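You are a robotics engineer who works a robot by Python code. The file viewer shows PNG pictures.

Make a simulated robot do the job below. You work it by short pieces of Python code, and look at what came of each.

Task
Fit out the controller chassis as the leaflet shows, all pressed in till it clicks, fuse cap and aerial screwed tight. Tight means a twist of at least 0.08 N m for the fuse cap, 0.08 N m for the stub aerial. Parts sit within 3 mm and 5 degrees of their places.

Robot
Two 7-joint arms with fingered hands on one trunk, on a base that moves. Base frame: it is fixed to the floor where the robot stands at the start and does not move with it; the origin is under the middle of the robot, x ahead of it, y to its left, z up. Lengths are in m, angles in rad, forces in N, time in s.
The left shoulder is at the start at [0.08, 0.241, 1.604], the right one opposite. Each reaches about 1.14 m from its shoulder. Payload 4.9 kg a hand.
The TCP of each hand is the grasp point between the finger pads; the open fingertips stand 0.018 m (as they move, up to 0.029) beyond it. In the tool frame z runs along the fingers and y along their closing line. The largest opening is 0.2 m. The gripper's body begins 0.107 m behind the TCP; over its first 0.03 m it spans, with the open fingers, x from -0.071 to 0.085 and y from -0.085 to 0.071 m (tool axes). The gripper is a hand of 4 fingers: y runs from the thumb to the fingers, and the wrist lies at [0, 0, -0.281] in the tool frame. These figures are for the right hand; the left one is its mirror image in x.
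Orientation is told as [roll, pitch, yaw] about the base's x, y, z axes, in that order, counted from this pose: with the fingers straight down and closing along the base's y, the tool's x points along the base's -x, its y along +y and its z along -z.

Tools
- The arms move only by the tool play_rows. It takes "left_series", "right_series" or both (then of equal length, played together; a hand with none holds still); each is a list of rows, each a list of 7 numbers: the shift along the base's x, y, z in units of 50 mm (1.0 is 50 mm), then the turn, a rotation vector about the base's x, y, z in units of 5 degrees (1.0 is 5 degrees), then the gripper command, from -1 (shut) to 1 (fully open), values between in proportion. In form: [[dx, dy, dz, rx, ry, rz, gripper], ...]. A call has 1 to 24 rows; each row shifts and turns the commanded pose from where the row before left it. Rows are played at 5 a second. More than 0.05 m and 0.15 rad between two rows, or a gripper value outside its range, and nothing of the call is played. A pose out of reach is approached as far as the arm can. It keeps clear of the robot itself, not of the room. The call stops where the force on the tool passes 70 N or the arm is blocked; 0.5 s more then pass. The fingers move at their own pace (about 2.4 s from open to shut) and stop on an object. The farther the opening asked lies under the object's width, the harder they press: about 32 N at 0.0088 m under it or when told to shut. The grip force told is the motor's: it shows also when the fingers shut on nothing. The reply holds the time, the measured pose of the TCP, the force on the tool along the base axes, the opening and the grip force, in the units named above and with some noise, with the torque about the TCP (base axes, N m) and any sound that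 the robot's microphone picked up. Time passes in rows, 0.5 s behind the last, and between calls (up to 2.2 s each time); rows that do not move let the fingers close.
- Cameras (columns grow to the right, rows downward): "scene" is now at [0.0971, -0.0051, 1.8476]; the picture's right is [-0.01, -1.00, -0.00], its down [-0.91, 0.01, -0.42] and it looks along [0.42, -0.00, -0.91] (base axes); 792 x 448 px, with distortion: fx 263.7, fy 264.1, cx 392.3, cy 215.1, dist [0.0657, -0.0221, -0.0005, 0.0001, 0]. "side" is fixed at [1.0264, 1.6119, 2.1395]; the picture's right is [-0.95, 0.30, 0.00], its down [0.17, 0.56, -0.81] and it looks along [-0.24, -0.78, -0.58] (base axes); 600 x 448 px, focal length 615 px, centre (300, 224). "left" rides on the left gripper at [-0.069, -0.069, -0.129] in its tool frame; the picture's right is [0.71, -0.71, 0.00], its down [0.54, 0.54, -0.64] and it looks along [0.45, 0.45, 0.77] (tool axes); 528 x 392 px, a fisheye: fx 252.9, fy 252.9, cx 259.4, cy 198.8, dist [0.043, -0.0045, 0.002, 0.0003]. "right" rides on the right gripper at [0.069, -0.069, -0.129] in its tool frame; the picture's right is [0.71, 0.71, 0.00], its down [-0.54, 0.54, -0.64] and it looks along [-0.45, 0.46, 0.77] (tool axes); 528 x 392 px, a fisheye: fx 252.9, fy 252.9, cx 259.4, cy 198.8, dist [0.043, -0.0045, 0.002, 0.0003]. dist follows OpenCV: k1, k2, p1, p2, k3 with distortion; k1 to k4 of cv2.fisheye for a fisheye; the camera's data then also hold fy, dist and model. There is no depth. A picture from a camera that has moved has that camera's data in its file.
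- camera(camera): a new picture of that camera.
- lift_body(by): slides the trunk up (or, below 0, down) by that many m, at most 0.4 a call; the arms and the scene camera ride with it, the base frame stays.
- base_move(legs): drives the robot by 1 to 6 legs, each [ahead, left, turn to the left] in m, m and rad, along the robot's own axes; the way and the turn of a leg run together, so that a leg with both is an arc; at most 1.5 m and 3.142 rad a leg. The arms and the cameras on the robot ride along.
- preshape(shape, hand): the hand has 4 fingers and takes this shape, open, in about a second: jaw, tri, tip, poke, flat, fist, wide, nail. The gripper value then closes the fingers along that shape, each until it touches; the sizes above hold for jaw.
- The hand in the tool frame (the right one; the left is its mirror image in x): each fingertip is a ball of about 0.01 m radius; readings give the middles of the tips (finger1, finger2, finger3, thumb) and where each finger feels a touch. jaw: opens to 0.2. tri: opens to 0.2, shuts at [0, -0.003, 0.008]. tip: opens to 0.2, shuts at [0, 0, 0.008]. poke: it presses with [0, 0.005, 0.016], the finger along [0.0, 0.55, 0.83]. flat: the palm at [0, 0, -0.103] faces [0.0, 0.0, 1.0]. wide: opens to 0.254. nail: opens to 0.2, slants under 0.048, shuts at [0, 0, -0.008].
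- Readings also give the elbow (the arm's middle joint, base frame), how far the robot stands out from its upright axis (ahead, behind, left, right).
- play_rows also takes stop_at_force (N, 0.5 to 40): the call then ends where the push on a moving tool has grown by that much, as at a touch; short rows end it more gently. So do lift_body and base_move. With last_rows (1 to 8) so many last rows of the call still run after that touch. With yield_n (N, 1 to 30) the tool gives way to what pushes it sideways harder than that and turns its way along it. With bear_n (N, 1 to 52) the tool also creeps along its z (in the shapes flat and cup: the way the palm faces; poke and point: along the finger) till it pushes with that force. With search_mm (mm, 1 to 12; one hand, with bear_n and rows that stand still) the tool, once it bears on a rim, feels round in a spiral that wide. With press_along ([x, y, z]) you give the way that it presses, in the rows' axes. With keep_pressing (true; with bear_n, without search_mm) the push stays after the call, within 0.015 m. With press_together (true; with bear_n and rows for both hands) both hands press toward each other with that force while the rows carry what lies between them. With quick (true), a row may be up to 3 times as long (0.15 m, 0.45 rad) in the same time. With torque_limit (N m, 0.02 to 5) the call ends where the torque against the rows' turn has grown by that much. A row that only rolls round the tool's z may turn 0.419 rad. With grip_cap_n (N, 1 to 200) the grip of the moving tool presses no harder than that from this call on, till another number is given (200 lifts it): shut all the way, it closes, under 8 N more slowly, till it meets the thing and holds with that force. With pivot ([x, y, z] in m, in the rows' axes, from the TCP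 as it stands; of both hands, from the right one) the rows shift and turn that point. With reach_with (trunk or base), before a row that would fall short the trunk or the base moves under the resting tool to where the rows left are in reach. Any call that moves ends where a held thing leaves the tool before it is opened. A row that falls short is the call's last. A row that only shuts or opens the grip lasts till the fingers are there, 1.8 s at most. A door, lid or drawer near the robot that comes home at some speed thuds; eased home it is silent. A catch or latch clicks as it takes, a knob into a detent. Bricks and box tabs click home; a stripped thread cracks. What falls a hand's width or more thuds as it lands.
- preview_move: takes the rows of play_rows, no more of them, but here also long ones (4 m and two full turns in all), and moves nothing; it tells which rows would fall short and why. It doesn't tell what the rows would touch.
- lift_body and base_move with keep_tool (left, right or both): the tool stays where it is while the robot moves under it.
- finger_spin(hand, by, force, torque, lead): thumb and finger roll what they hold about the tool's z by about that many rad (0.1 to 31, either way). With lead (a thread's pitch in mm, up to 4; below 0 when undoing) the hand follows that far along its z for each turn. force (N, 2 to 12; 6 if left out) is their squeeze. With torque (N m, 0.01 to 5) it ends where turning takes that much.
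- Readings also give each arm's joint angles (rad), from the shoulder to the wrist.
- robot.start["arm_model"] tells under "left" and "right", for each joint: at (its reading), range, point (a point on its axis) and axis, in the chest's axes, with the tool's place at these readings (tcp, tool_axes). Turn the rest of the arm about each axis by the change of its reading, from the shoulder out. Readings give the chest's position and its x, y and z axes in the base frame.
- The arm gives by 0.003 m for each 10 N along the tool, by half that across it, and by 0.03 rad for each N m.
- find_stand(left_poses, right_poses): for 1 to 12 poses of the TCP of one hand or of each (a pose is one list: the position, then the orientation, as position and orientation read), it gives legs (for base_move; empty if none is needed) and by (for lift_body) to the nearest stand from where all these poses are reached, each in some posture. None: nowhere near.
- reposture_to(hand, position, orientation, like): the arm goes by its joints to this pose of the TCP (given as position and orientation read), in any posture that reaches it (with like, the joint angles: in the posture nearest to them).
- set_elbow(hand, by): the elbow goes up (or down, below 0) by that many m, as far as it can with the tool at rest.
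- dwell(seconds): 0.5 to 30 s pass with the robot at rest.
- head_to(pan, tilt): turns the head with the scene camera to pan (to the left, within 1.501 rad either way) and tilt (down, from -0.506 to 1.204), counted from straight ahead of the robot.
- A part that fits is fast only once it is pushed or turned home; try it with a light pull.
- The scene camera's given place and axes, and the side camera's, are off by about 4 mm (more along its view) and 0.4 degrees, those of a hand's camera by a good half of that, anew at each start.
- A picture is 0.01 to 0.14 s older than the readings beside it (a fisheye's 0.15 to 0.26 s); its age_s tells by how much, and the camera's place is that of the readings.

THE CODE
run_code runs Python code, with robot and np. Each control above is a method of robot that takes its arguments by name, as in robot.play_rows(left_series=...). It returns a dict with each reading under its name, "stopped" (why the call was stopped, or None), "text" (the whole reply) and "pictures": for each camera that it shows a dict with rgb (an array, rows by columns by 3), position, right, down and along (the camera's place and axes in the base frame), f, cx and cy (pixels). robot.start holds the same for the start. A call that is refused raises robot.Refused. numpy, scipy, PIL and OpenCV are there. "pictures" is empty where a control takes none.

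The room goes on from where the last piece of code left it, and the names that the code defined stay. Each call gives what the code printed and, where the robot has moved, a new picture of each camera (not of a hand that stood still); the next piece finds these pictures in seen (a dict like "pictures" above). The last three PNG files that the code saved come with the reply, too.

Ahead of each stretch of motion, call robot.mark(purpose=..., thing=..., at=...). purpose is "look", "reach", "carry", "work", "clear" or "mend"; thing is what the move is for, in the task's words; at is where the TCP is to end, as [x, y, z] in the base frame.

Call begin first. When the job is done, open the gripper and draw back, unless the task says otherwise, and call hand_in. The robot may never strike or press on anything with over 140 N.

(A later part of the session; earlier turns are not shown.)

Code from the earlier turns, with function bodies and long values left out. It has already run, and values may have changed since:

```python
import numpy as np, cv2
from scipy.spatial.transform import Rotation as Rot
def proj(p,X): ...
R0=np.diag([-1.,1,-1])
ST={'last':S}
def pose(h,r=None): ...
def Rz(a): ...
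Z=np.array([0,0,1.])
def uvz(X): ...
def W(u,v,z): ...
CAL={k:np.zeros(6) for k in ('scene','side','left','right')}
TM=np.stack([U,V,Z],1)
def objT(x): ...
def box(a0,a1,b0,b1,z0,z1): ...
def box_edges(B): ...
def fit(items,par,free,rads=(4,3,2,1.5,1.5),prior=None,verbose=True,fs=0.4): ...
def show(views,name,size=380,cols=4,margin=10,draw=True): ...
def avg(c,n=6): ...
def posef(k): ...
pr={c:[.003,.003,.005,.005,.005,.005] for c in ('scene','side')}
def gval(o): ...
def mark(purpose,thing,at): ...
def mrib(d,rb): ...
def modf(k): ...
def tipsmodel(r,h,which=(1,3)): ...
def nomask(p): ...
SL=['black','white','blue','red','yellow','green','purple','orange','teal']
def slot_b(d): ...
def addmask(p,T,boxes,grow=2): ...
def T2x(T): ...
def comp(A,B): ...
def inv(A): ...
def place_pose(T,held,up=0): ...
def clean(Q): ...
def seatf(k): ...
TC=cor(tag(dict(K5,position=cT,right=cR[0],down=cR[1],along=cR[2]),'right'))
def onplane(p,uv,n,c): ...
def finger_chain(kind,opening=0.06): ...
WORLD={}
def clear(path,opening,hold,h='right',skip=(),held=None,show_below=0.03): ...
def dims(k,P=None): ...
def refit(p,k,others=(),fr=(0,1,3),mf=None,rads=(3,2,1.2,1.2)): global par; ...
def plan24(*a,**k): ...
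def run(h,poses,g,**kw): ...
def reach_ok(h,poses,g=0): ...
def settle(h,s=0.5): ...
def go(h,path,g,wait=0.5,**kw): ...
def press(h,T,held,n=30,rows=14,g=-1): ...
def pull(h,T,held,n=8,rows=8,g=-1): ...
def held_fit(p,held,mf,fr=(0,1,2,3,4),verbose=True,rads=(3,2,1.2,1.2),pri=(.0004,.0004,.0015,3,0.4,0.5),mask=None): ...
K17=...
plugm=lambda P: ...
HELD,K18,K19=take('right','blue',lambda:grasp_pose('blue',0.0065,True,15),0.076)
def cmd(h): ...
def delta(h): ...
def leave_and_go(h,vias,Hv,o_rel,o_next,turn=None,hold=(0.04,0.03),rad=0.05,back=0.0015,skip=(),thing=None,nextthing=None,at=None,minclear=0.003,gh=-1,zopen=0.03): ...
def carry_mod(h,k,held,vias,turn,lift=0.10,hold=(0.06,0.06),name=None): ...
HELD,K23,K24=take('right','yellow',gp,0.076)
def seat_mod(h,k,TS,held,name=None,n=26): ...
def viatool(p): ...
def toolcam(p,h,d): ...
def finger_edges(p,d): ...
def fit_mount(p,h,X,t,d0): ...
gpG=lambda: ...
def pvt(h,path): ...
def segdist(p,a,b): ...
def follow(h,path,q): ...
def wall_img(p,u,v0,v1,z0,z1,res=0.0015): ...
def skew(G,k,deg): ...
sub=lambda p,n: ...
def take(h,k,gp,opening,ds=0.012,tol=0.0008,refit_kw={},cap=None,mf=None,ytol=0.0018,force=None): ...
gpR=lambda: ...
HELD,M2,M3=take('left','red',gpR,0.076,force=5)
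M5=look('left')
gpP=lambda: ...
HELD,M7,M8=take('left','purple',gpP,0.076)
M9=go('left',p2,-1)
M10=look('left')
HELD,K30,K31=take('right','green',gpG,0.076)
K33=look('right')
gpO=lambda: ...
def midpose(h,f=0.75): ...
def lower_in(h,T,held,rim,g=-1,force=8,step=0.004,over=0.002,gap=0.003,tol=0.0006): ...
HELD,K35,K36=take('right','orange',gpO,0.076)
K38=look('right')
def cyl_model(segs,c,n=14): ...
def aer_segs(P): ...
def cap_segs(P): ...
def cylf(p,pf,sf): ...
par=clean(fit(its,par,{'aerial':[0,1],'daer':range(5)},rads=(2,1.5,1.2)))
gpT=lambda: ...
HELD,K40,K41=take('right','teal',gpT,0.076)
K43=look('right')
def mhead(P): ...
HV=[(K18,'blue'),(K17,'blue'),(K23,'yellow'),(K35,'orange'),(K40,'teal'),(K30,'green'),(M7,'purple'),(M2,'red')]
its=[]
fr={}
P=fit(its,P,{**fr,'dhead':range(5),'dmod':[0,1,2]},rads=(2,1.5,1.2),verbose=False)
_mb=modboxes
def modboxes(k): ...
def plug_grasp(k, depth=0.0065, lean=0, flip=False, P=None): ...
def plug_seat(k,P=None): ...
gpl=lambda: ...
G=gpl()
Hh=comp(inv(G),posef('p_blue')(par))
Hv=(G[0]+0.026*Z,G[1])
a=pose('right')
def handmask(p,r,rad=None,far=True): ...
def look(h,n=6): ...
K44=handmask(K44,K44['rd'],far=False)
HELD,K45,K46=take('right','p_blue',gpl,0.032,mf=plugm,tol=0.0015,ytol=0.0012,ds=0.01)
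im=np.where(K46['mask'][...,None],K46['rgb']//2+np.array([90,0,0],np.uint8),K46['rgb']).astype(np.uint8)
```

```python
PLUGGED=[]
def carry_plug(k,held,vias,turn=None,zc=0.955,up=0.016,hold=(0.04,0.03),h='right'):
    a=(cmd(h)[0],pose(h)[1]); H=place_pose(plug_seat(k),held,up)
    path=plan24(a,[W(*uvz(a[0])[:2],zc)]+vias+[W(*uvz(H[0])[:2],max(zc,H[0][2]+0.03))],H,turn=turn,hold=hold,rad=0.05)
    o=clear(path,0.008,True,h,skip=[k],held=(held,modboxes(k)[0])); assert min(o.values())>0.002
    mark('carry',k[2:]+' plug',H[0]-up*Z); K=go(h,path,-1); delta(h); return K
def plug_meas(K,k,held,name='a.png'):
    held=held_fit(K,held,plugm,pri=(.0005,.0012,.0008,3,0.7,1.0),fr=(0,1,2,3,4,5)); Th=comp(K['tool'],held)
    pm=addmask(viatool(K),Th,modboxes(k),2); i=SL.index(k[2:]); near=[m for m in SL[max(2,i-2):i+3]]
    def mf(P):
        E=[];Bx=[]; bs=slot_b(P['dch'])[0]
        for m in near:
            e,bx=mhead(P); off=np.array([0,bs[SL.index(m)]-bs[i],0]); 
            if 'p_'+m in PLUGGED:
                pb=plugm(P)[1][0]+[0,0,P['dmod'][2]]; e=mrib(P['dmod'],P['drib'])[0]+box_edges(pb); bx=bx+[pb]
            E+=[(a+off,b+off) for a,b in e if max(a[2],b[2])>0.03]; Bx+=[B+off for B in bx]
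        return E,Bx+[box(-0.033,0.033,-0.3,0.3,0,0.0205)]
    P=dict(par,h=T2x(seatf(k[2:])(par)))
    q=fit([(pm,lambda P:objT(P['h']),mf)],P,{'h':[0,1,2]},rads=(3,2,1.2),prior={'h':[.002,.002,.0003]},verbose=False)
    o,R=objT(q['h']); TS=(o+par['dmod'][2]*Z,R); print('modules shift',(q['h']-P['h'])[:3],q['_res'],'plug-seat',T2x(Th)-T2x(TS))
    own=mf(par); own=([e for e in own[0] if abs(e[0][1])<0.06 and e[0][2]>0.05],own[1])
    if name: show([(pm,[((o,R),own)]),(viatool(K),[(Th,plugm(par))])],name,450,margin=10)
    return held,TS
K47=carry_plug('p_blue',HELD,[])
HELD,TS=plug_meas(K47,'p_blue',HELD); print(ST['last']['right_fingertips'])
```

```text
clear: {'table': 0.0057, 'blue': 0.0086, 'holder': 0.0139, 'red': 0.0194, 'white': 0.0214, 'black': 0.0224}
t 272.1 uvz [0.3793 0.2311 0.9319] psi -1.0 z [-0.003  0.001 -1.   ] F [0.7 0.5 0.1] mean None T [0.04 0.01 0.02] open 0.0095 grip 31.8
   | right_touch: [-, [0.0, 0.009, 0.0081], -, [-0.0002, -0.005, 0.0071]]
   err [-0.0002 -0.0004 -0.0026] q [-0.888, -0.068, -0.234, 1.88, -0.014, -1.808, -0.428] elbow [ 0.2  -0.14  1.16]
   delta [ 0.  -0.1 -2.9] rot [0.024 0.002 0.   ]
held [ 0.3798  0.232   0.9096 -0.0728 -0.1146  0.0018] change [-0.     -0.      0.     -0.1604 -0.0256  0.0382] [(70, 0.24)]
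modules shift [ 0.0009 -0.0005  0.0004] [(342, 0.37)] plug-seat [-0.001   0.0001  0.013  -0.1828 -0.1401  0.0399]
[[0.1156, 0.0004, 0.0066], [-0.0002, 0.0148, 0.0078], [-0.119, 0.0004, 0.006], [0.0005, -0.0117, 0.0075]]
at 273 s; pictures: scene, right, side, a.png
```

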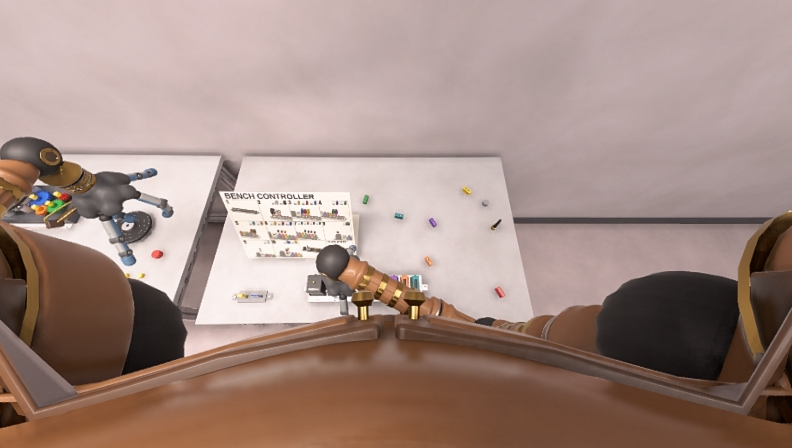

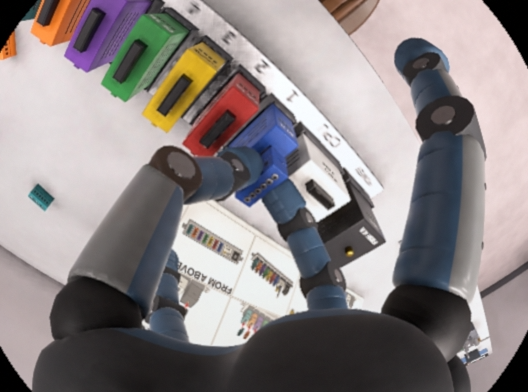

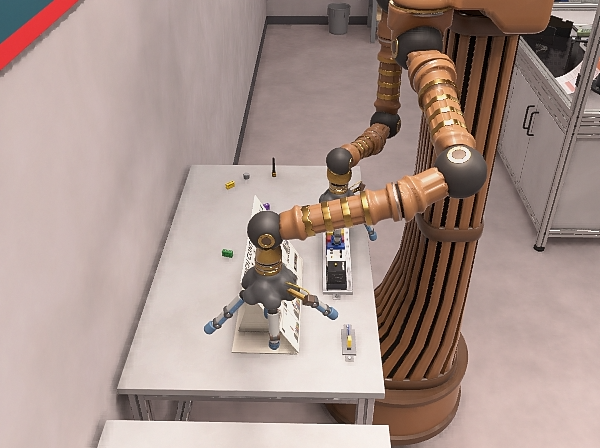

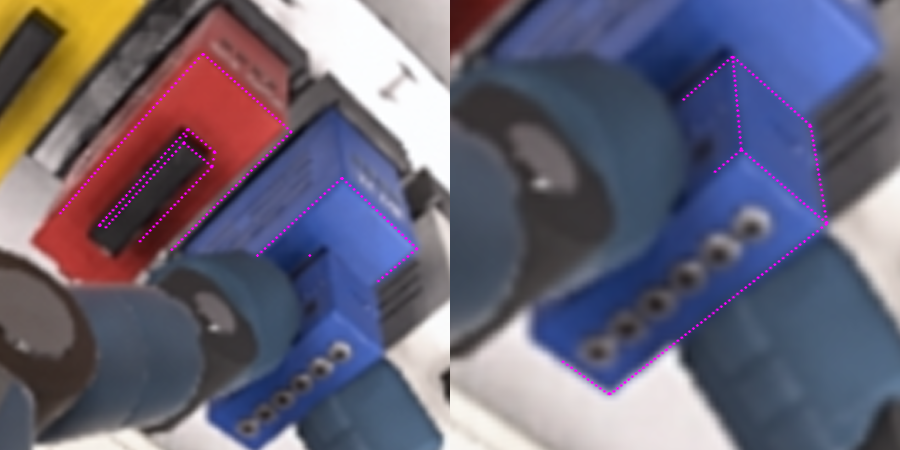

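```python
def own_fit(K,k,held,mods=None):
    pm=addmask(viatool(K),comp(K['tool'],held),modboxes(k),2); bs=slot_b(par['dch'])[0]; out={}
    for m in mods or [k[2:]]:
        i=SL.index(m)
        def mf(P):
            e,bx=mhead(P); occ=[B+np.array([0,bs[j]-bs[i],0]) for j in (i-1,i+1) if 2<=j<9 for B in bx]
            return [(a,b) for a,b in e if max(a[2],b[2])>0.03],bx+occ+[box(-0.033,0.033,-0.3,0.3,0,0.0205)]
        P=dict(par,h=T2x(seatf(m)(par))); q=fit([(pm,lambda P:objT(P['h']),mf)],P,{'h':[0,1]},rads=(3,2,1.2),verbose=False); print('  ',m,(q['h']-P['h'])[:2],q['_res']); out[m]=q['h']
    return out
own_fit(K47,'p_blue',HELD,['blue','red','yellow','green'])
mark('work','blue plug',place_pose(TS,HELD)[0])
d=lower_in('right',TS,HELD,0.008,force=5,step=0.002,over=0.0,gap=0.0025,tol=0.0005)
```

```text
blue [ 0.0009 -0.0001] [(53, 0.38)]
   red [-0.0008 -0.0019] [(141, 0.19)]
   yellow [ 0.0009 -0.0006] [(199, 0.32)]
   green [ 0.0013 -0.0002] [(211, 0.15)]
t 273.6 uvz [0.3793 0.2313 0.9302] psi -1.0 z [-0.001  0.001 -1.   ] F [0.4 0.1 0. ] mean [-0.1  0.2 -0.3] T [-0.04  0.02 -0.03] open 0.0096 grip 32.1
   | right_touch: [-, [-0.0002, 0.009, 0.0068], -, [0.0003, -0.0051, 0.006]]
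   over rim [-0.0009  0.0008  0.0111 -0.1828 -0.1401  0.0399]
   delta [-0.8  0.4  0.2] rot [0.024 0.003 0.002]
t 275.5 uvz [0.38   0.23   0.9256] psi -0.8 z [-0.002  0.001 -1.   ] F [0.  0.  0.6] mean None T [ 0.04 -0.01  0.  ] open 0.0097 grip 32.2
   | right_touch: [-, [0.0, 0.0092, 0.0073], -, [0.0001, -0.0053, 0.0076]]
   | stopped in row 7 (right hand): the force on the tool changed by as much as was asked; the commanded pose now lies on the row's line, as far along as the tool got
   part-seat [-0.0001 -0.0005  0.0065 -0.0108 -0.1394  0.0972]
at 275 s; pictures: scene, right, side
```

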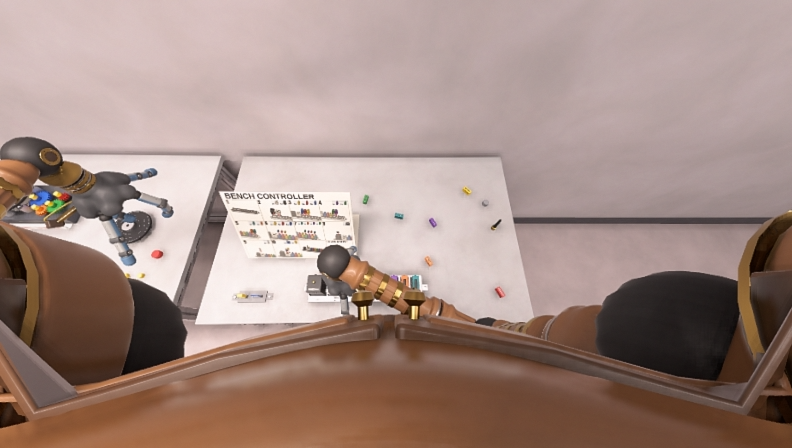

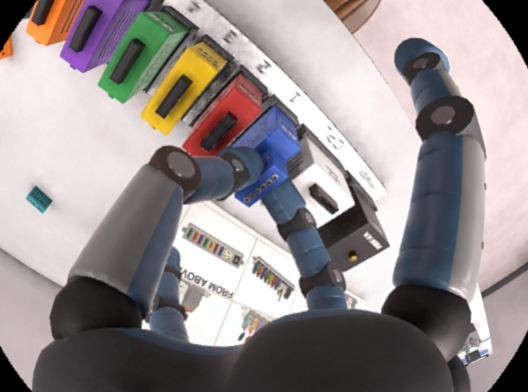

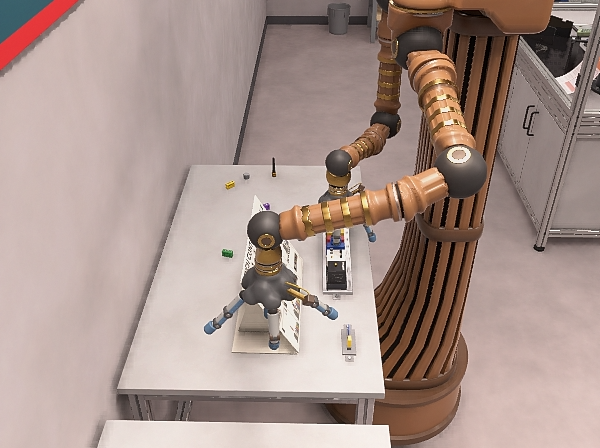

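```python
r,d=press('right',TS,HELD,n=16,rows=13); print(r['right_fingertips'])
```

```text
t 278.3 uvz [0.38   0.23   0.9179] psi -1.0 z [-0.001  0.007 -1.   ] F [-2.8  0.  17.1] mean [-1.8  0.2 12.4] T [ 0.02  0.03 -0.01] open 0.01 grip 32.0
   | right_touch: [-, [0.0, 0.0084, 0.0071], -, [0.0003, -0.0062, 0.0067]]
   | heard: snap
   part-seat [-0.0001 -0.0004 -0.0012 -0.2403  0.2036  0.0356]
[[0.1156, 0.0004, 0.0066], [0.0008, 0.0127, 0.0077], [-0.1166, -0.0001, 0.0066], [0.0005, -0.0117, 0.0075]]
at 278 s; pictures: scene, right, side
```

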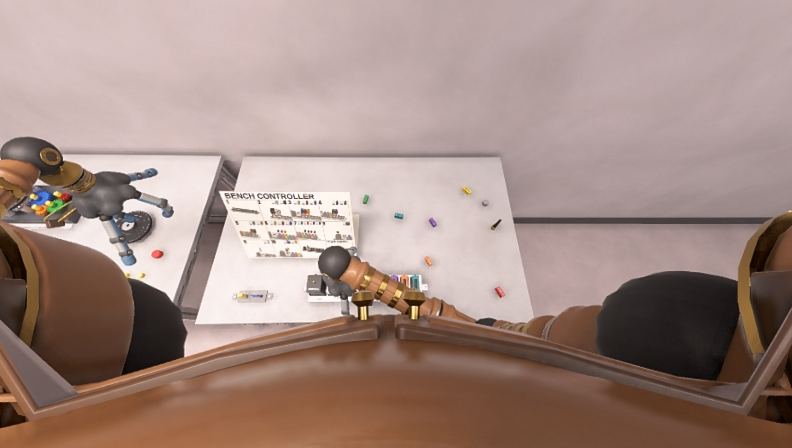

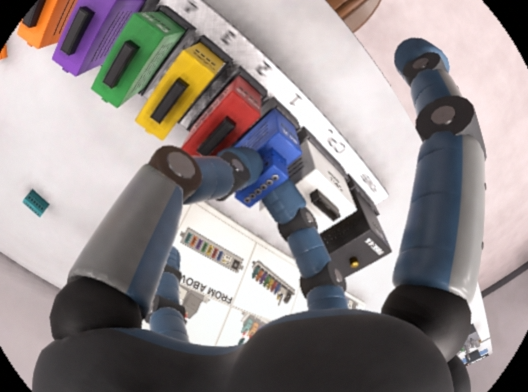

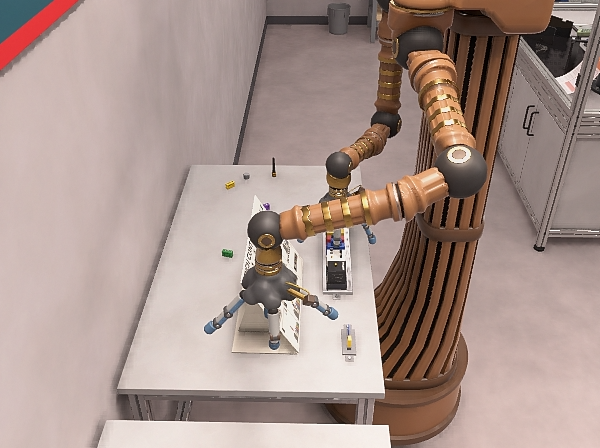

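```python
r,d=pull('right',TS,HELD,n=4,rows=7)
assert d[2]<0.003 and r['right_contact_force'][2]<-2.5
PLUGGED.append('p_blue'); WORLD['p_blue']=(plug_seat('p_blue'),modboxes('p_blue'))
K48=look('right')
# each module's own pose from several views
bs=slot_b(par['dch'])[0]
def modown(m,plug=False):
    i=SL.index(m)
    def mf(P):
        e,bx=mhead(P); occ=[B+np.array([0,bs[j]-bs[i],0]) for j in (i-1,i+1) if 2<=j<9 for B in bx]
        return [(a,b) for a,b in e if max(a[2],b[2])>0.03],bx+occ+[box(-0.033,0.033,-0.3,0.3,0,0.0205)]
    return mf
vs={'K47':addmask(viatool(K47),comp(K47['tool'],HELD),modboxes('p_blue')),'K43':viatool(K43),'K38':viatool(K38),'K33':viatool(K33),'M10':viatool(M10),'M9':viatool(M9),'M5':viatool(M5)}
use={'red':['K47','K43','M10','M9','K33'],'yellow':['K47','K43','M10','M9','M5'],'green':['K47','K43','K38','K33'],'purple':['K47','K43','K38','K33','M10'],'orange':['K47','K43','K38'],'teal':['K43']}
P=dict(par); fr={}; its=[]
for n,p in vs.items(): p['id']='n_'+n; P[p['id']]=np.zeros(6); pr[p['id']]=[.0007,.0007,.0007,.001,.001,.001]; fr[p['id']]=range(6)
for m,ns in use.items():
    P['s_'+m]=T2x(seatf(m)(par)); P['s_'+m][2]+=0; fr['s_'+m]=[0,1,2]; its+=[(vs[n],(lambda m:lambda P:objT(P['s_'+m]))(m),modown(m)) for n in ns]
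Q=fit(its,P,fr,rads=(3,2,1.2),prior=pr,verbose=False)
for m in use: print(m,((Q['s_'+m]-P['s_'+m])[:3]*1000).round(1))
```

```text
t 280.0 uvz [0.3792 0.2293 0.9207] psi -0.8 z [-0.004  0.002 -1.   ] F [ 0.7  0.8 -5.3] mean [-1.   0.7 -2.7] T [-0.01  0.04  0.04] open 0.0093 grip 31.6
   | right_touch: [-, [0.0008, 0.0086, 0.0069], -, [0.0, -0.0054, 0.0073]]
   part-seat [-0.001  -0.0012  0.0016 -0.0108 -0.0807  0.2111]
red [ 0.2 -2.2  1. ]
yellow [-0.2 -1.   0.8]
green [ 0.2 -0.5  0.4]
purple [-0.5  0.4  0.7]
orange [0.3 0.8 0.4]
teal [0.3 0.3 0. ]
at 280 s; pictures: scene, right, side
```

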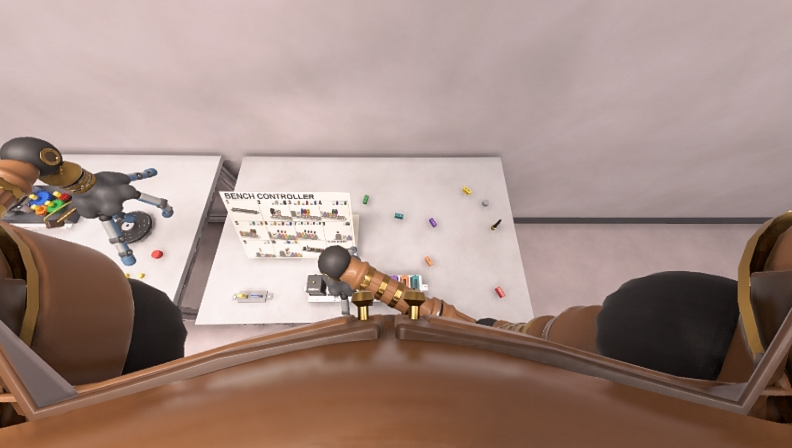

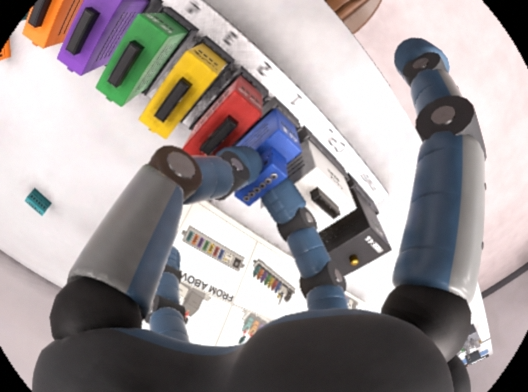

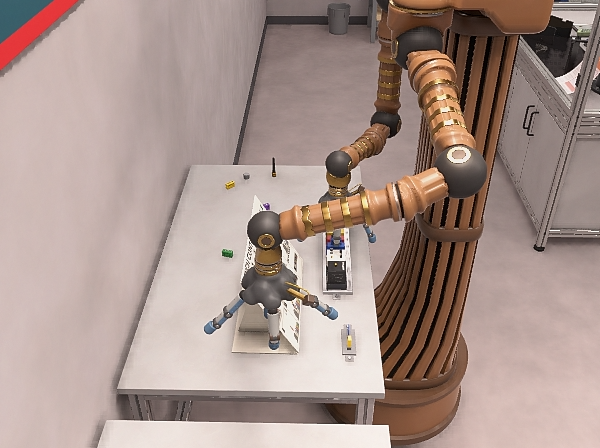

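```python
SOFF={m:(Q['s_'+m]-P['s_'+m])[:3]*[1,1,0]+[0,0,0.0005] for m in use}; SOFF['blue']=np.array([0.0003,0.0,0.0005])
def plug_seat(k,P=None):
    P=P or par; o,R=seatf(k[2:])(P); return o+W(*SOFF[k[2:]])+P['dmod'][2]*Z,R
def plug_meas(K,k,held,name='a.png'):
    held=held_fit(K,held,plugm,pri=(.0005,.0012,.0008,3,0.7,1.0),fr=(0,1,2,3,4,5)); Th=comp(K['tool'],held)
    pm=addmask(viatool(K),Th,modboxes(k),2); i=SL.index(k[2:]); near=[m for m in SL[max(2,i-1):i+3]]; bs=slot_b(par['dch'])[0]
    def mf(P,only=None):
        E=[];Bx=[]
        for m in near:
            e,bx=mhead(P); off=np.array([0,bs[SL.index(m)]-bs[i],0])+SOFF[m]-SOFF[k[2:]]
            if 'p_'+m in PLUGGED:
                pb=plugm(P)[1][0]+[0,0,P['dmod'][2]]; e=mrib(P['dmod'],P['drib'])[0]+box_edges(pb); bx=bx+[pb]
            if only in (None,m): E+=[(a+off,b+off) for a,b in e if min(a[2],b[2])>0.03]
            Bx+=[B+off for B in bx]
        return E,Bx
    T0=plug_seat(k); P=dict(par,h=T2x((T0[0]-par['dmod'][2]*Z,T0[1])))
    q=fit([(pm,lambda P:objT(P['h']),mf)],P,{'h':[0,1]},rads=(3,2,1.2),verbose=False)
    q2=fit([(pm,lambda P:objT(P['h']),lambda P:mf(P,k[2:]))],clean(q),{'h':[0,1]},rads=(2,1.2),verbose=False)
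    x=(q['h']+q2['h'])/2 if np.linalg.norm(q['h'][:2]-q2['h'][:2])<0.0015 else q['h']
    o,R=objT(x); TS=(o+par['dmod'][2]*Z,R); print('modules shift',(q['h']-P['h'])[:2],q['_res'],'own',(q2['h']-P['h'])[:2],q2['_res'],'plug-seat',T2x(Th)-T2x(TS))
    if name: show([(pm,[((o,R),mf(par))]),(viatool(K),[(Th,plugm(par))])],name,400,margin=10)
    return held,TS
def to_plug(k,prev,vias,lean=6,zc=0.96,o_rel=0.016,turn=None,**kw):
    gp=lambda:plug_grasp(k,lean=lean); G=gp(); o1=clear([G],0.032,False,skip=[k]); o2=clear([G],0.008,True,skip=[k])
    assert min(o1.values())>0.0015 and min(o2.values())>0.0015
    Hv=(G[0]+0.026*Z,G[1]); a=pose('right')
    K=leave_and_go('right',[W(*uvz(a[0])[:2],zc+0.01)]+vias+[W(*uvz(Hv[0])[:2],zc)],Hv,o_rel,0.032,turn=turn,hold=(0.025,0.03),thing=prev[2:]+' plug',nextthing=k[2:]+' plug',at=G[0],skip=PLUGGED[-2:],minclear=0.0,back=0.001,zopen=0.018,**kw)
    refit(K,k,mf=plugm); return gp,K
gp,K49=to_plug('p_red','p_blue',[])
show([(viatool(K49),[(posef('p_red')(par),plugm(par))])],'a.png',400,margin=12)
```

```text
clear: {'table': 0.0018}
clear: {'table': 0.0031}
clear: {'red': -0.0, 'white': 0.0042, 'blue': 0.0099, 'leaflet': 0.0121, 'p_red': 0.0147, 'table': 0.0278, 'yellow': 0.0286}
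Traceback (most recent call last):
  File "code99", line 30, in <module>
    gp,K49=to_plug('p_red','p_blue',[])
           ~~~~~~~^^^^^^^^^^^^^^^^^^^^^
  File "code99", line 28, in to_plug
    K=leave_and_go('right',[W(*uvz(a[0])[:2],zc+0.01)]+vias+[W(*uvz(Hv[0])[:2],zc)],Hv,o_rel,0.032,turn=turn,hold=(0.025,0.03),thing=prev[2:]+' plug',nextthing=k[2:]+' plug',at=G[0],skip=PLUGGED[-2:],minclear=0.0,back=0.001,zopen=0.018,**kw)
  File "code59", line 6, in leave_and_go
    assert min(o.values())>minclear and reach_ok(h,[a]+path[1:])
           ^^^^^^^^^^^^^^^^^^^^^^^^^^^^^^^^^^^^^^^^^^^^^^^^^^^^^
AssertionError
at 280 s; pictures: scene, side
```

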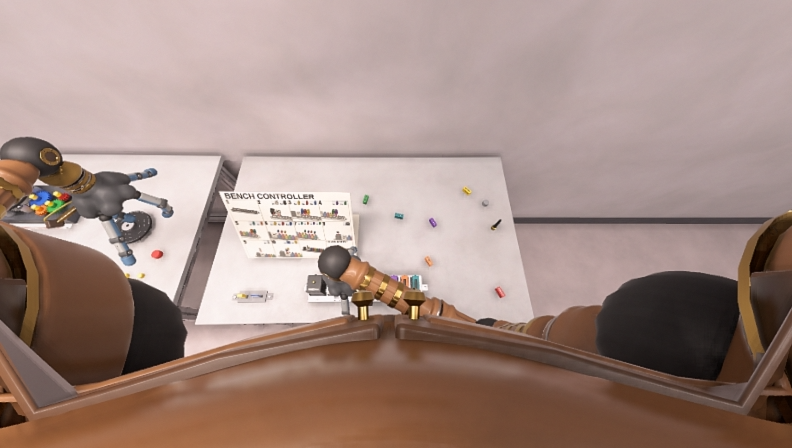

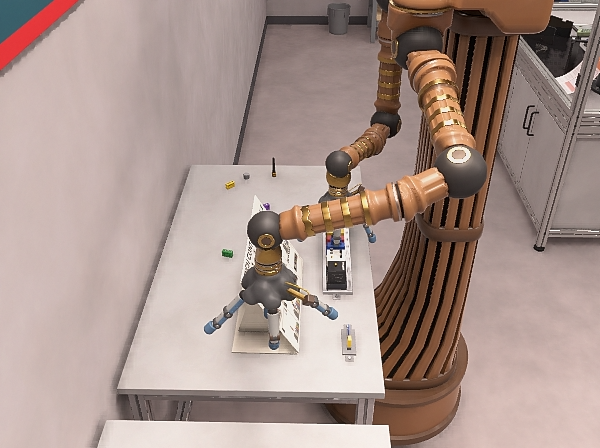

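```python
def leave_and_go(h,vias,Hv,o_rel,o_next,turn=None,hold=(0.04,0.03),rad=0.05,back=0.0015,skip=(),thing=None,nextthing=None,at=None,minclear=0.003,gh=-1,zopen=0.03,side=np.zeros(3)):
    m=pose(h); a=(cmd(h)[0],m[1]); b=(a[0]-back*Z,a[1])
    path=plan24(m,vias,Hv,turn=turn,hold=hold,rad=rad); i0=next(i for i,p in enumerate(path) if p[0][2]-m[0][2]>=zopen)
    o=clear(path[:i0+1],o_rel,False,h,skip=skip); o2=clear(path[i0:],max(o_next,o_rel if o_rel>o_next else 0),False,h)
    assert min(o.values())>minclear and min(o2.values())>0.003 and reach_ok(h,[a]+path[1:])
    mark('clear',thing,vias[0]); r=run(h,[a,b,b],[gh,gval(o_rel)]) if back else run(h,[a,a],gval(o_rel))
    a=(cmd(h)[0],pose(h)[1]); path=plan24(a,vias,Hv,turn=turn,hold=hold,rad=rad)
    zs=np.array([p[0][2] for p in path[:-1]])-a[0][2]; g=[gval(o_rel) if (zs[:i+1].max()<zopen) else gval(o_next) for i in range(len(zs))]
    mark('reach',nextthing,at if at is not None else Hv[0]); r=run(h,path,g)
    if r['stopped']: return None
    K=settle(h); print('   err',uvz(pose(h)[0]-Hv[0]),'q',ST['last'][h+'_joint angles'],'elbow',uvz(ST['last'][h+'_elbow']).round(2)); return K
def to_plug(k,prev,vias,lean=5,zc=0.96,o_rel=0.016,turn=None,**kw):
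    gp=lambda:plug_grasp(k,0.006,lean=lean); G=gp(); o1=clear([G],0.029,False,skip=[k]); o2=clear([G],0.008,True,skip=[k])
    assert min(o1.values())>0.0015 and min(o2.values())>0.0015
    Hv=(G[0]+0.026*Z,G[1]); a=pose('right')
    K=leave_and_go('right',[W(*uvz(a[0])[:2],zc+0.01)]+vias+[W(*uvz(Hv[0])[:2],zc)],Hv,o_rel,0.029,turn=turn,hold=(0.025,0.03),thing=prev[2:]+' plug',nextthing=k[2:]+' plug',at=G[0],skip=PLUGGED[-2:],minclear=0.0,back=0.001,zopen=0.022,**kw)
    refit(K,k,mf=plugm); return gp,K
gp,K49=to_plug('p_red','p_blue',[])
show([(viatool(K49),[(posef('p_red')(par),plugm(par))])],'a.png',400,margin=12)
```

```text
clear: {'table': 0.0029}
clear: {'table': 0.0038}
clear: {'blue': 0.0041, 'red': 0.0058, 'white': 0.0107, 'leaflet': 0.0121}
clear: {'p_red': 0.0145, 'table': 0.0289}
t 281.1 uvz [0.379  0.2292 0.9223] psi -0.9 z [-0.002  0.    -1.   ] F [ 0.3  0.6 -0.2] mean None T [-0.01 -0.    0.  ] open 0.0167 grip 0.0
t 284.8 uvz [ 0.3631 -0.3092  0.8723] psi 26.5 z [-0.042  0.081 -0.996] F [ 0.3 -0.2  0.7] mean None T [ 0.02 -0.02  0.03] open 0.0286 grip 0.1
   err [-0.0003  0.002   0.001 ] q [-0.82, -0.909, 0.609, 2.063, 0.581, -1.304, -1.782] elbow [-0.   -0.42  1.3 ]
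p_red [ 0.3631 -0.3105  0.8226 26.6896] -> [ 0.364  -0.3111  0.8226 26.2552] [(71, 0.19)]
at 285 s; pictures: scene, right, side, a.png
```

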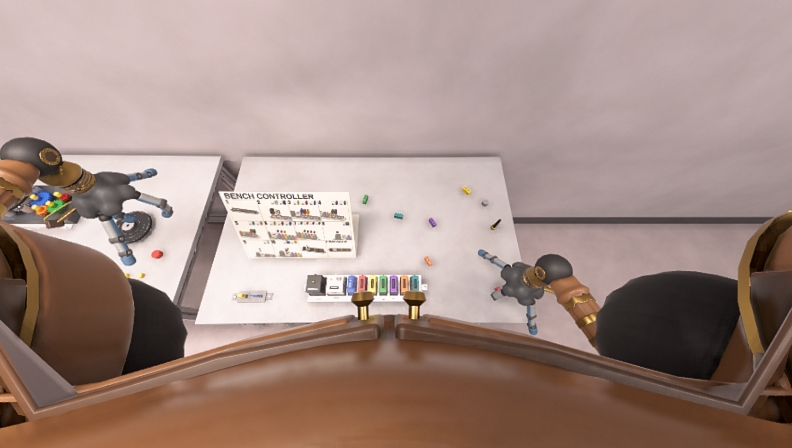

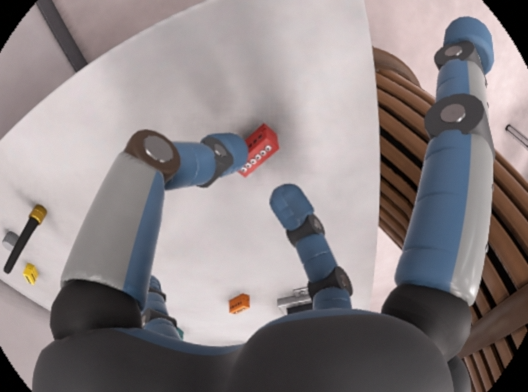

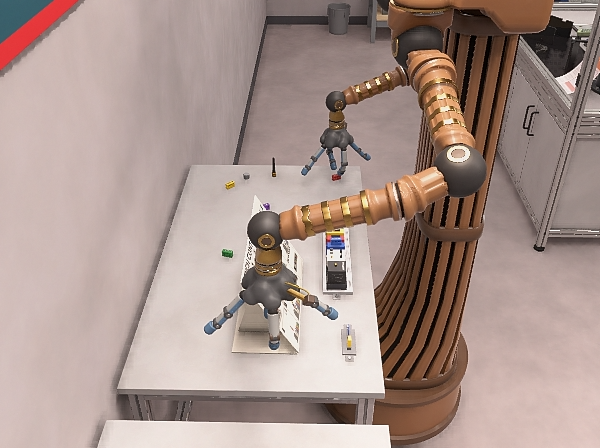

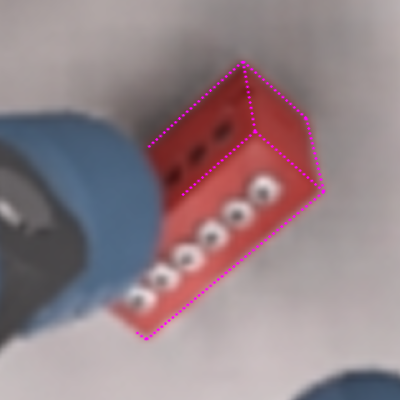

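```python
def take_plug(k,gp):
    held,Ka,Kb=take('right',k,gp,0.029,mf=plugm,tol=0.002,ytol=0.0015,ds=0.01)
    assert 0.007<ST['last']['right_opening']<0.0135; print('   held',held[0],ST['last']['right_fingertips'][1::2]); return held
HELD=take_plug('p_red',gp)
K50=carry_plug('p_red',HELD,[],zc=0.965,up=0.018)
HELD,TS=plug_meas(K50,'p_red',HELD)
```

```text
t 286.9 uvz [ 0.3636 -0.3122  0.846 ] psi 26.6 z [-0.038  0.079 -0.996] F [ 0.1 -0.5 -0.4] mean [ 0.  -0.2 -0.1] T [ 0.02  0.01 -0.01] open 0.0286 grip 0.0
p_red [ 0.364  -0.3111  0.8226 26.2552] -> [ 0.3628 -0.3107  0.8226 27.5191] [(105, 0.35)]
   to go (tool) [-0.      0.0009  0.0005] dpsi 1.0
   delta [-0.7  0.1  0.7] rot [0.013 0.008 0.001]
t 288.6 uvz [ 0.3636 -0.3122  0.846 ] psi 26.6 z [-0.038  0.079 -0.996] F [0.5 0.1 0. ] mean [-0.1 -0.1  0.2] T [ 0.   -0.03  0.  ] open 0.0092 grip 31.7
   | right_touch: [-, [0.0005, 0.0074, 0.0073], -, [-0.0002, -0.0065, 0.0077]]
p_red [ 0.3628 -0.3107  0.8226 27.5191] -> [ 0.3637 -0.3104  0.8226 26.765 ] [(71, 0.25)]
   after closing, off (tool) [-0.0008  0.0008  0.0005]
   held [-0.0008 -0.0005  0.0234] [[0.0002, 0.0128, 0.0079], [0.0004, -0.0134, 0.0077]]
clear: {'table': 0.0036, 'red': 0.0105, 'p_blue': 0.0148, 'yellow': 0.0202, 'blue': 0.0259}
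t 292.3 uvz [0.3786 0.1909 0.9361] psi -0.5 z [ 0.004  0.088 -0.996] F [-0.   0.7 -0.5] mean None T [ 0.02 -0.02  0.03] open 0.0092 grip 31.7
   | right_touch: [-, [0.0002, 0.007, 0.0076], -, [-0.0001, -0.0069, 0.0065]]
   err [-0.0009  0.0001 -0.0016] q [-0.815, -0.201, -0.208, 2.009, 0.005, -1.73, -0.536] elbow [ 0.16 -0.19  1.16]
   delta [-1.7 -0.2 -2.2] rot [ 0.008  0.007 -0.002]
held [ 0.3792  0.1923  0.9131 -0.1637  0.2865 -0.0011] change [-0.0001 -0.0001 -0.     -0.3119  0.0321  0.0027] [(74, 0.27)]
modules shift [-0.0006 -0.0001] [(435, 0.35)] own [-0.0008  0.0004] [(51, 0.16)] plug-seat [-0.0003 -0.      0.0164 -0.4252  0.3186  0.0017]
at 293 s; pictures: scene, right, side, a.png
```

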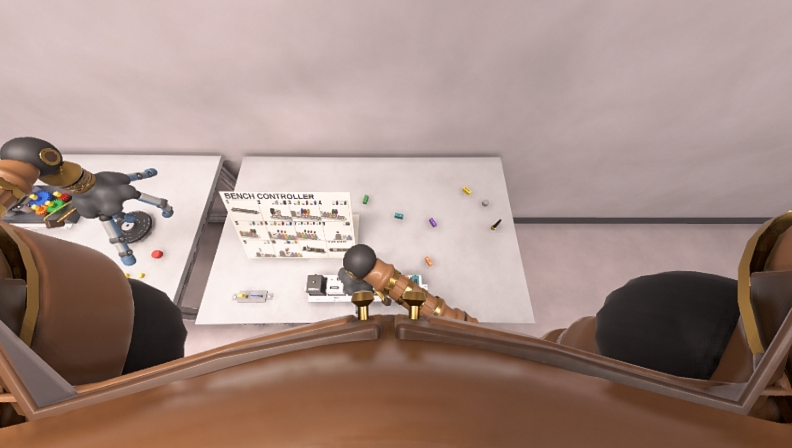

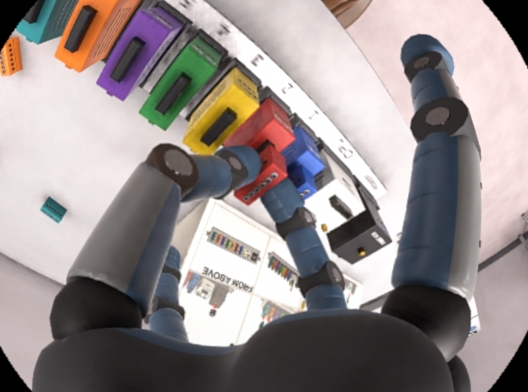

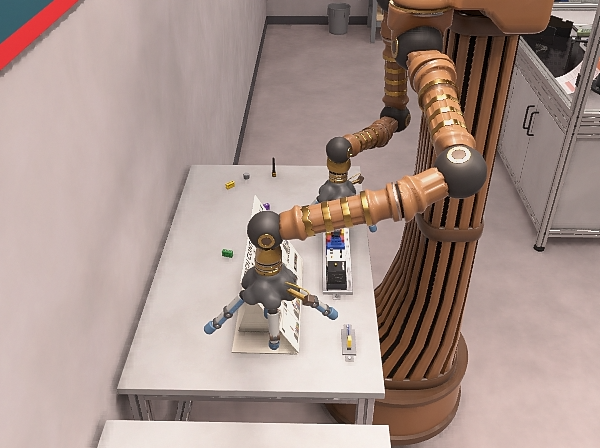

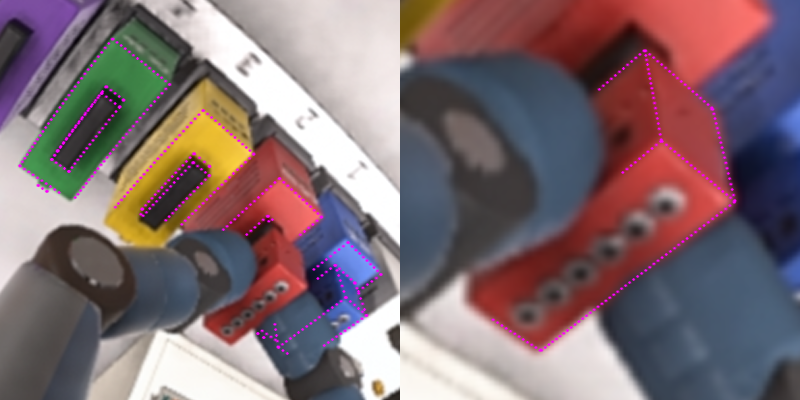

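```python
def seat_plug(k,TS,held):
    mark('work',k[2:]+' plug',place_pose(TS,held)[0])
    d=lower_in('right',TS,held,0.008,force=5,step=0.002,over=0.001,gap=0.0025,tol=0.0006)
    r,d=press('right',TS,held,n=16,rows=12)
    if 'snap' not in str(r.get('heard')): print('NO SNAP'); return False
    r,d=pull('right',TS,held,n=4,rows=7)
    ok=d[2]<0.0035 and r['right_contact_force'][2]<-2.3; print('holds',ok)
    if ok: PLUGGED.append(k); WORLD[k]=(plug_seat(k),modboxes(k))
    return ok
seat_plug('p_red',TS,HELD)
```

```text
t 293.7 uvz [0.3792 0.1895 0.9291] psi 0.1 z [-0.001  0.081 -0.997] F [ 0.9 -0.1  0. ] mean [-0.2  0.1  0. ] T [ 0.03  0.   -0.01] open 0.0092 grip 32.0
   | right_touch: [-, [0.0004, 0.0069, 0.0069], -, [0.0, -0.0069, 0.0066]]
   over rim [ 0.0005 -0.0015  0.0089  0.0329 -0.3692  0.1151]
   delta [-0.1 -1.7 -1.9] rot [0.036 0.009 0.002]
t 295.6 uvz [0.3797 0.1924 0.9262] psi 0.1 z [-0.001  0.081 -0.997] F [0.2 0.8 0.3] mean None T [-0.03 -0.    0.01] open 0.0097 grip 32.5
   | right_touch: [-, [0.0005, 0.0075, 0.0075], -, [-0.0005, -0.0074, 0.0071]]
   | stopped in row 7 (right hand): the force on the tool changed by as much as was asked; the commanded pose now lies on the row's line, as far along as the tool got
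   part-seat [ 0.001   0.0014  0.006   0.0329 -0.3692  0.1151]
t 298.2 uvz [0.3792 0.1914 0.9193] psi 0.1 z [-0.     0.091 -0.996] F [-1.4 -2.8 15.4] mean [-0.7 -1.5 12.5] T [0.23 0.01 0.  ] open 0.0099 grip 32.1
   | right_touch: [-, [0.0013, 0.0111, 0.0059], -, [-0.0007, -0.0069, 0.0078]]
   | heard: snap
   part-seat [ 0.0005  0.0006 -0.0008  0.033   0.2039  0.0588]
t 299.8 uvz [0.3775 0.1924 0.9231] psi 0.1 z [-0.001  0.082 -0.997] F [ 1.1  0.6 -4.3] mean [ 0.2  0.2 -2.9] T [ 0.02 -0.   -0.01] open 0.0098 grip 31.5
   | right_touch: [-, [0.0001, 0.0072, 0.0058], -, [0.0001, -0.0074, 0.0069]]
   part-seat [-0.0012  0.0014  0.0029  0.0329 -0.3119  0.1152]
holds True
at 300 s; pictures: scene, right, side
```

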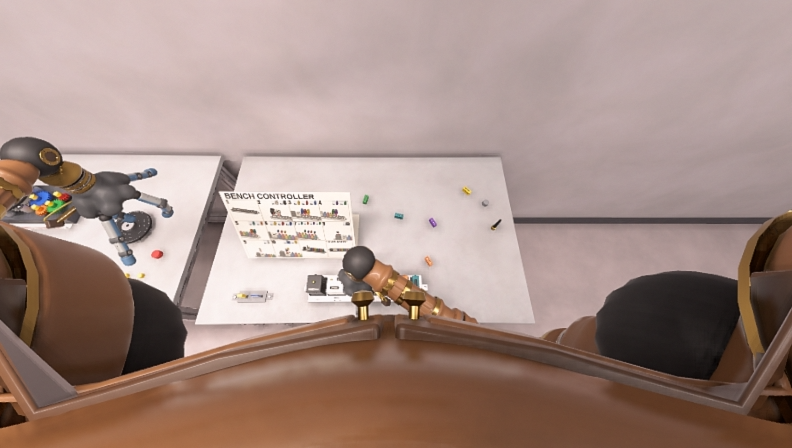

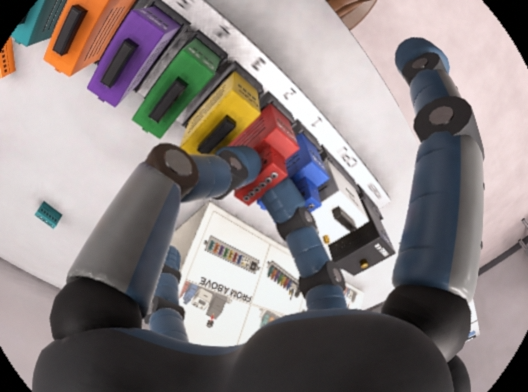

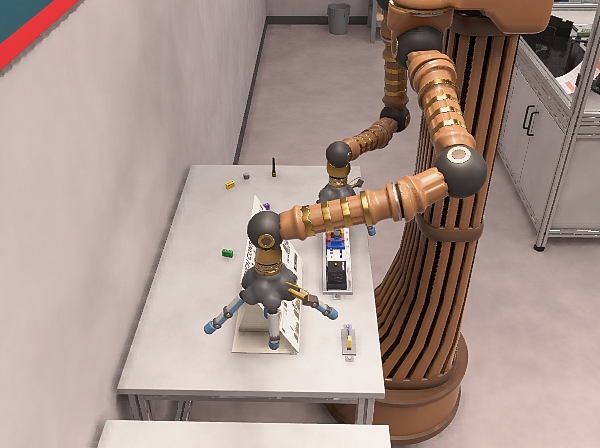

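```python
K51=look('right')
gp,K52=to_plug('p_yellow','p_red',[W(0.48,0.03,0.985)],zc=0.97)
show([(viatool(K52),[(posef('p_yellow')(par),plugm(par))])],'a.png',400,margin=12)
```

```text
clear: {'table': 0.0029, 'cap': 0.0292}
clear: {'cap': 0.0002, 'table': 0.0038}
Traceback (most recent call last):
  File "code103", line 3, in <module>
    gp,K52=to_plug('p_yellow','p_red',[W(0.48,0.03,0.985)],zc=0.97)
           ~~~~~~~^^^^^^^^^^^^^^^^^^^^^^^^^^^^^^^^^^^^^^^^^^^^^^^^^
  File "code100", line 15, in to_plug
    assert min(o1.values())>0.0015 and min(o2.values())>0.0015
           ^^^^^^^^^^^^^^^^^^^^^^^^^^^^^^^^^^^^^^^^^^^^^^^^^^^
AssertionError
at 300 s; pictures: none, as the robot has not moved
```

```python
WORLD['cap']=(objT([*par['cap'][:3],22]),[box(-.0125,.0125,-.0125,.0125,0,0.018)])
gp,K52=to_plug('p_yellow','p_red',[W(0.48,0.03,0.985)],zc=0.97)
show([(viatool(K52),[(posef('p_yellow')(par),plugm(par))])],'a.png',400,margin=12)
```

```text
clear: {'table': 0.0029}
clear: {'cap': 0.0019, 'table': 0.0038}
clear: {'yellow': 0.0079, 'red': 0.008, 'blue': 0.0116}
clear: {'p_yellow': 0.015, 'table': 0.0289}
t 300.9 uvz [0.3779 0.1911 0.9225] psi 0.1 z [-0.001  0.082 -0.997] F [ 1.  -0.2  0.2] mean None T [ 0.   -0.01  0.01] open 0.016 grip 0.1
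   | right_touch: [-, [-0.0002, 0.0171, 0.0067], -, -]
t 305.0 uvz [ 0.7923 -0.2401  0.8721] psi 44.4 z [-0.061  0.068 -0.996] F [-0.1  0.3 -0.5] mean None T [-0.02 -0.02  0.01] open 0.0299 grip 0.0
   err [-0.      0.0012  0.0005] q [-0.159, 0.4, 0.517, 1.187, -0.147, -1.613, -2.653] elbow [ 0.41 -0.14  1.21]
p_yellow [ 0.7917 -0.2405  0.8226 44.5775] -> [ 0.7928 -0.2407  0.8226 43.7383] [(72, 0.24)]
at 305 s; pictures: scene, right, side, a.png
```

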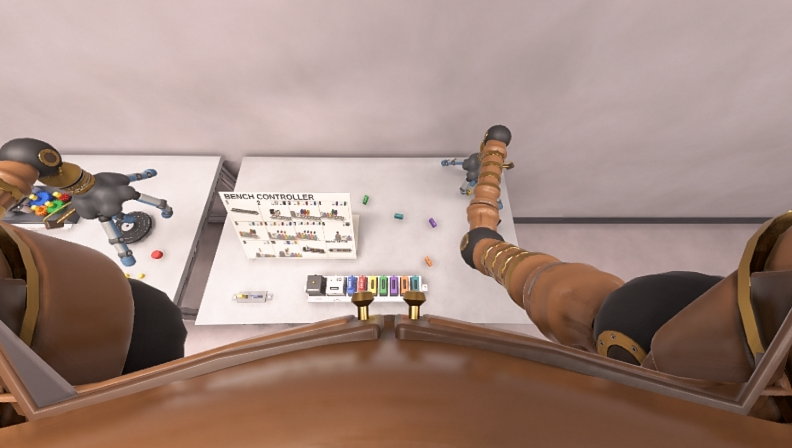

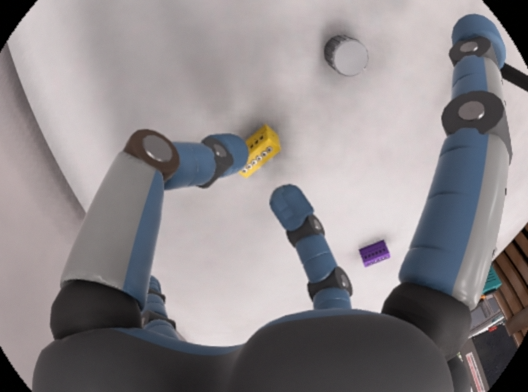

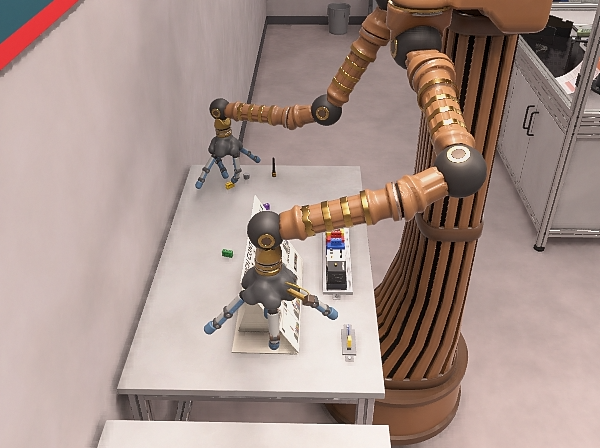

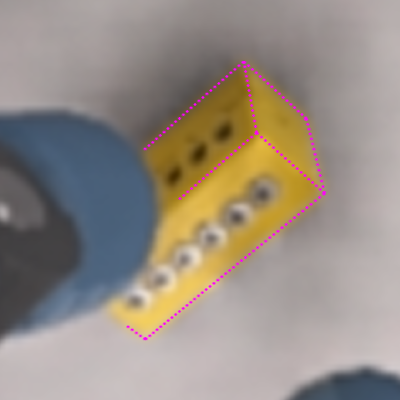

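```python
def carry_plug(k,held,vias,turn=None,zc=0.955,up=0.018,hold=(0.06,0.03),h='right',minclear=0.001):
    a=(cmd(h)[0],pose(h)[1]); H=place_pose(plug_seat(k),held,up)
    path=plan24(a,[W(*uvz(a[0])[:2],zc)]+vias+[W(*uvz(H[0])[:2],max(zc,H[0][2]+0.03))],H,turn=turn,hold=hold,rad=0.05)
    o=clear(path,0.008,True,h,skip=[k],held=(held,modboxes(k)[0])); assert min(o.values())>minclear
    mark('carry',k[2:]+' plug',H[0]-up*Z); K=go(h,path,-1); delta(h); return K
HELD=take_plug('p_yellow',gp)
K53=carry_plug('p_yellow',HELD,[],zc=0.97,minclear=-0.001)
HELD,TS=plug_meas(K53,'p_yellow',HELD)
seat_plug('p_yellow',TS,HELD)
```

```text
t 307.1 uvz [ 0.7928 -0.2415  0.847 ] psi 43.9 z [-0.061  0.066 -0.996] F [-0.5 -0.4  0. ] mean [-0.1 -0.2  0.2] T [-0.02  0.03  0.01] open 0.0299 grip 0.2
p_yellow [ 0.7928 -0.2407  0.8226 43.7383] -> [ 0.7924 -0.2416  0.8226 44.0885] [(105, 0.36)]
   to go (tool) [ 0.0003 -0.0007  0.0014] dpsi 0.2
   delta [-0.4  0.2  1. ] rot [ 0.007  0.002 -0.002]
t 309.0 uvz [ 0.7928 -0.2417  0.8467] psi 43.9 z [-0.061  0.066 -0.996] F [-0.1 -0.3  0.1] mean [ 0.2  0.  -0. ] T [-0.02 -0.01  0.  ] open 0.0118 grip 32.2
   | right_touch: [-, [0.0008, 0.006, 0.007], -, [0.0001, -0.0077, 0.0072]]
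p_yellow [ 0.7924 -0.2416  0.8226 44.0885] -> [ 0.7928 -0.2413  0.8226 43.5921] [(72, 0.43)]
   after closing, off (tool) [-0.0002 -0.0005  0.0011]
   held [-0.0002 -0.0018  0.024 ] [[0.001, 0.0133, 0.0075], [0.0004, -0.0136, 0.0067]]
clear: {'cap': 0.0013, 'table': 0.004, 'yellow': 0.0107, 'p_red': 0.0113, 'green': 0.0222, 'red': 0.025}
t 312.9 uvz [0.379  0.1545 0.9395] psi 0.2 z [-0.004  0.086 -0.996] F [-0.2 -0.1 -0.1] mean None T [ 0.02 -0.02  0.  ] open 0.0117 grip 32.3
   | right_touch: [-, [0.0001, 0.007, 0.0068], -, [0.0006, -0.0061, 0.0072]]
   err [-0.0004 -0.0003  0.0009] q [-0.834, -0.269, -0.134, 2.073, 0.019, -1.733, -0.597] elbow [ 0.15 -0.21  1.16]
   delta [-0.4  0.2  1.6] rot [-0.048  0.006 -0.004]
held [ 0.3792  0.1548  0.9156 -0.1245 -0.1165  0.3431] change [ 0.0001  0.0001  0.0001 -0.444   0.0374  0.23  ] [(71, 0.28)]
modules shift [0.0006 0.0012] [(437, 0.29)] own [0.0003 0.0019] [(53, 0.23)] plug-seat [-0.0009 -0.0018  0.019  -0.518  -0.0791  0.5731]
t 314.3 uvz [0.3796 0.1557 0.9325] psi 0.6 z [ 0.007  0.088 -0.996] F [0.3 1.  0.4] mean [-0.1 -0.  -0.4] T [-0.02 -0.01 -0.03] open 0.0126 grip 31.8
   | right_touch: [-, [-0.0004, 0.0063, 0.0065], -, [-0.0003, -0.0077, 0.0072]]
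   over rim [-0.     -0.0006  0.0118 -0.1174 -0.0699 -0.1144]
   delta [-0.1 -0.6  1.6] rot [-0.02   0.003 -0.002]
t 315.9 uvz [0.3807 0.1551 0.9273] psi 0.6 z [ 0.007  0.088 -0.996] F [-0.8  0.2 -1. ] mean None T [-0.01  0.04  0.01] open 0.0127 grip 31.9
   | right_touch: [-, [0.0001, 0.0063, 0.0072], -, [0.0001, -0.007, 0.0065]]
   | stopped in row 5 (right hand): the force on the tool changed by as much as was asked; the commanded pose now lies on the row's line, as far along as the tool got
   part-seat [ 0.001  -0.0012  0.0066 -0.1174 -0.0699 -0.1144]
t 318.4 uvz [0.3806 0.1565 0.9207] psi 0.7 z [ 0.01   0.097 -0.995] F [ 0.4 -3.6 14.9] mean [-0.4 -2.6 12.5] T [0.12 0.02 0.  ] open 0.0126 grip 32.0
   | right_touch: [-, [-0.0003, 0.0091, 0.0053], -, [-0.001, -0.0064, 0.0068]]
   | heard: snap
   part-seat [ 0.001   0.0004  0.     -0.0558  0.448  -0.2794]
t 320.1 uvz [0.3805 0.1555 0.9245] psi 0.7 z [ 0.008  0.086 -0.996] F [-0.2 -0.8 -5.2] mean [-0.2 -0.5 -2.4] T [-0.05 -0.03 -0.02] open 0.0123 grip 31.9
   | right_touch: [-, [0.0003, 0.007, 0.0071], -, [-0.0002, -0.0063, 0.0068]]
   part-seat [ 0.0009 -0.0008  0.0038 -0.061  -0.1837 -0.1732]
holds False
at 320 s; pictures: scene, right, side, a.png
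```

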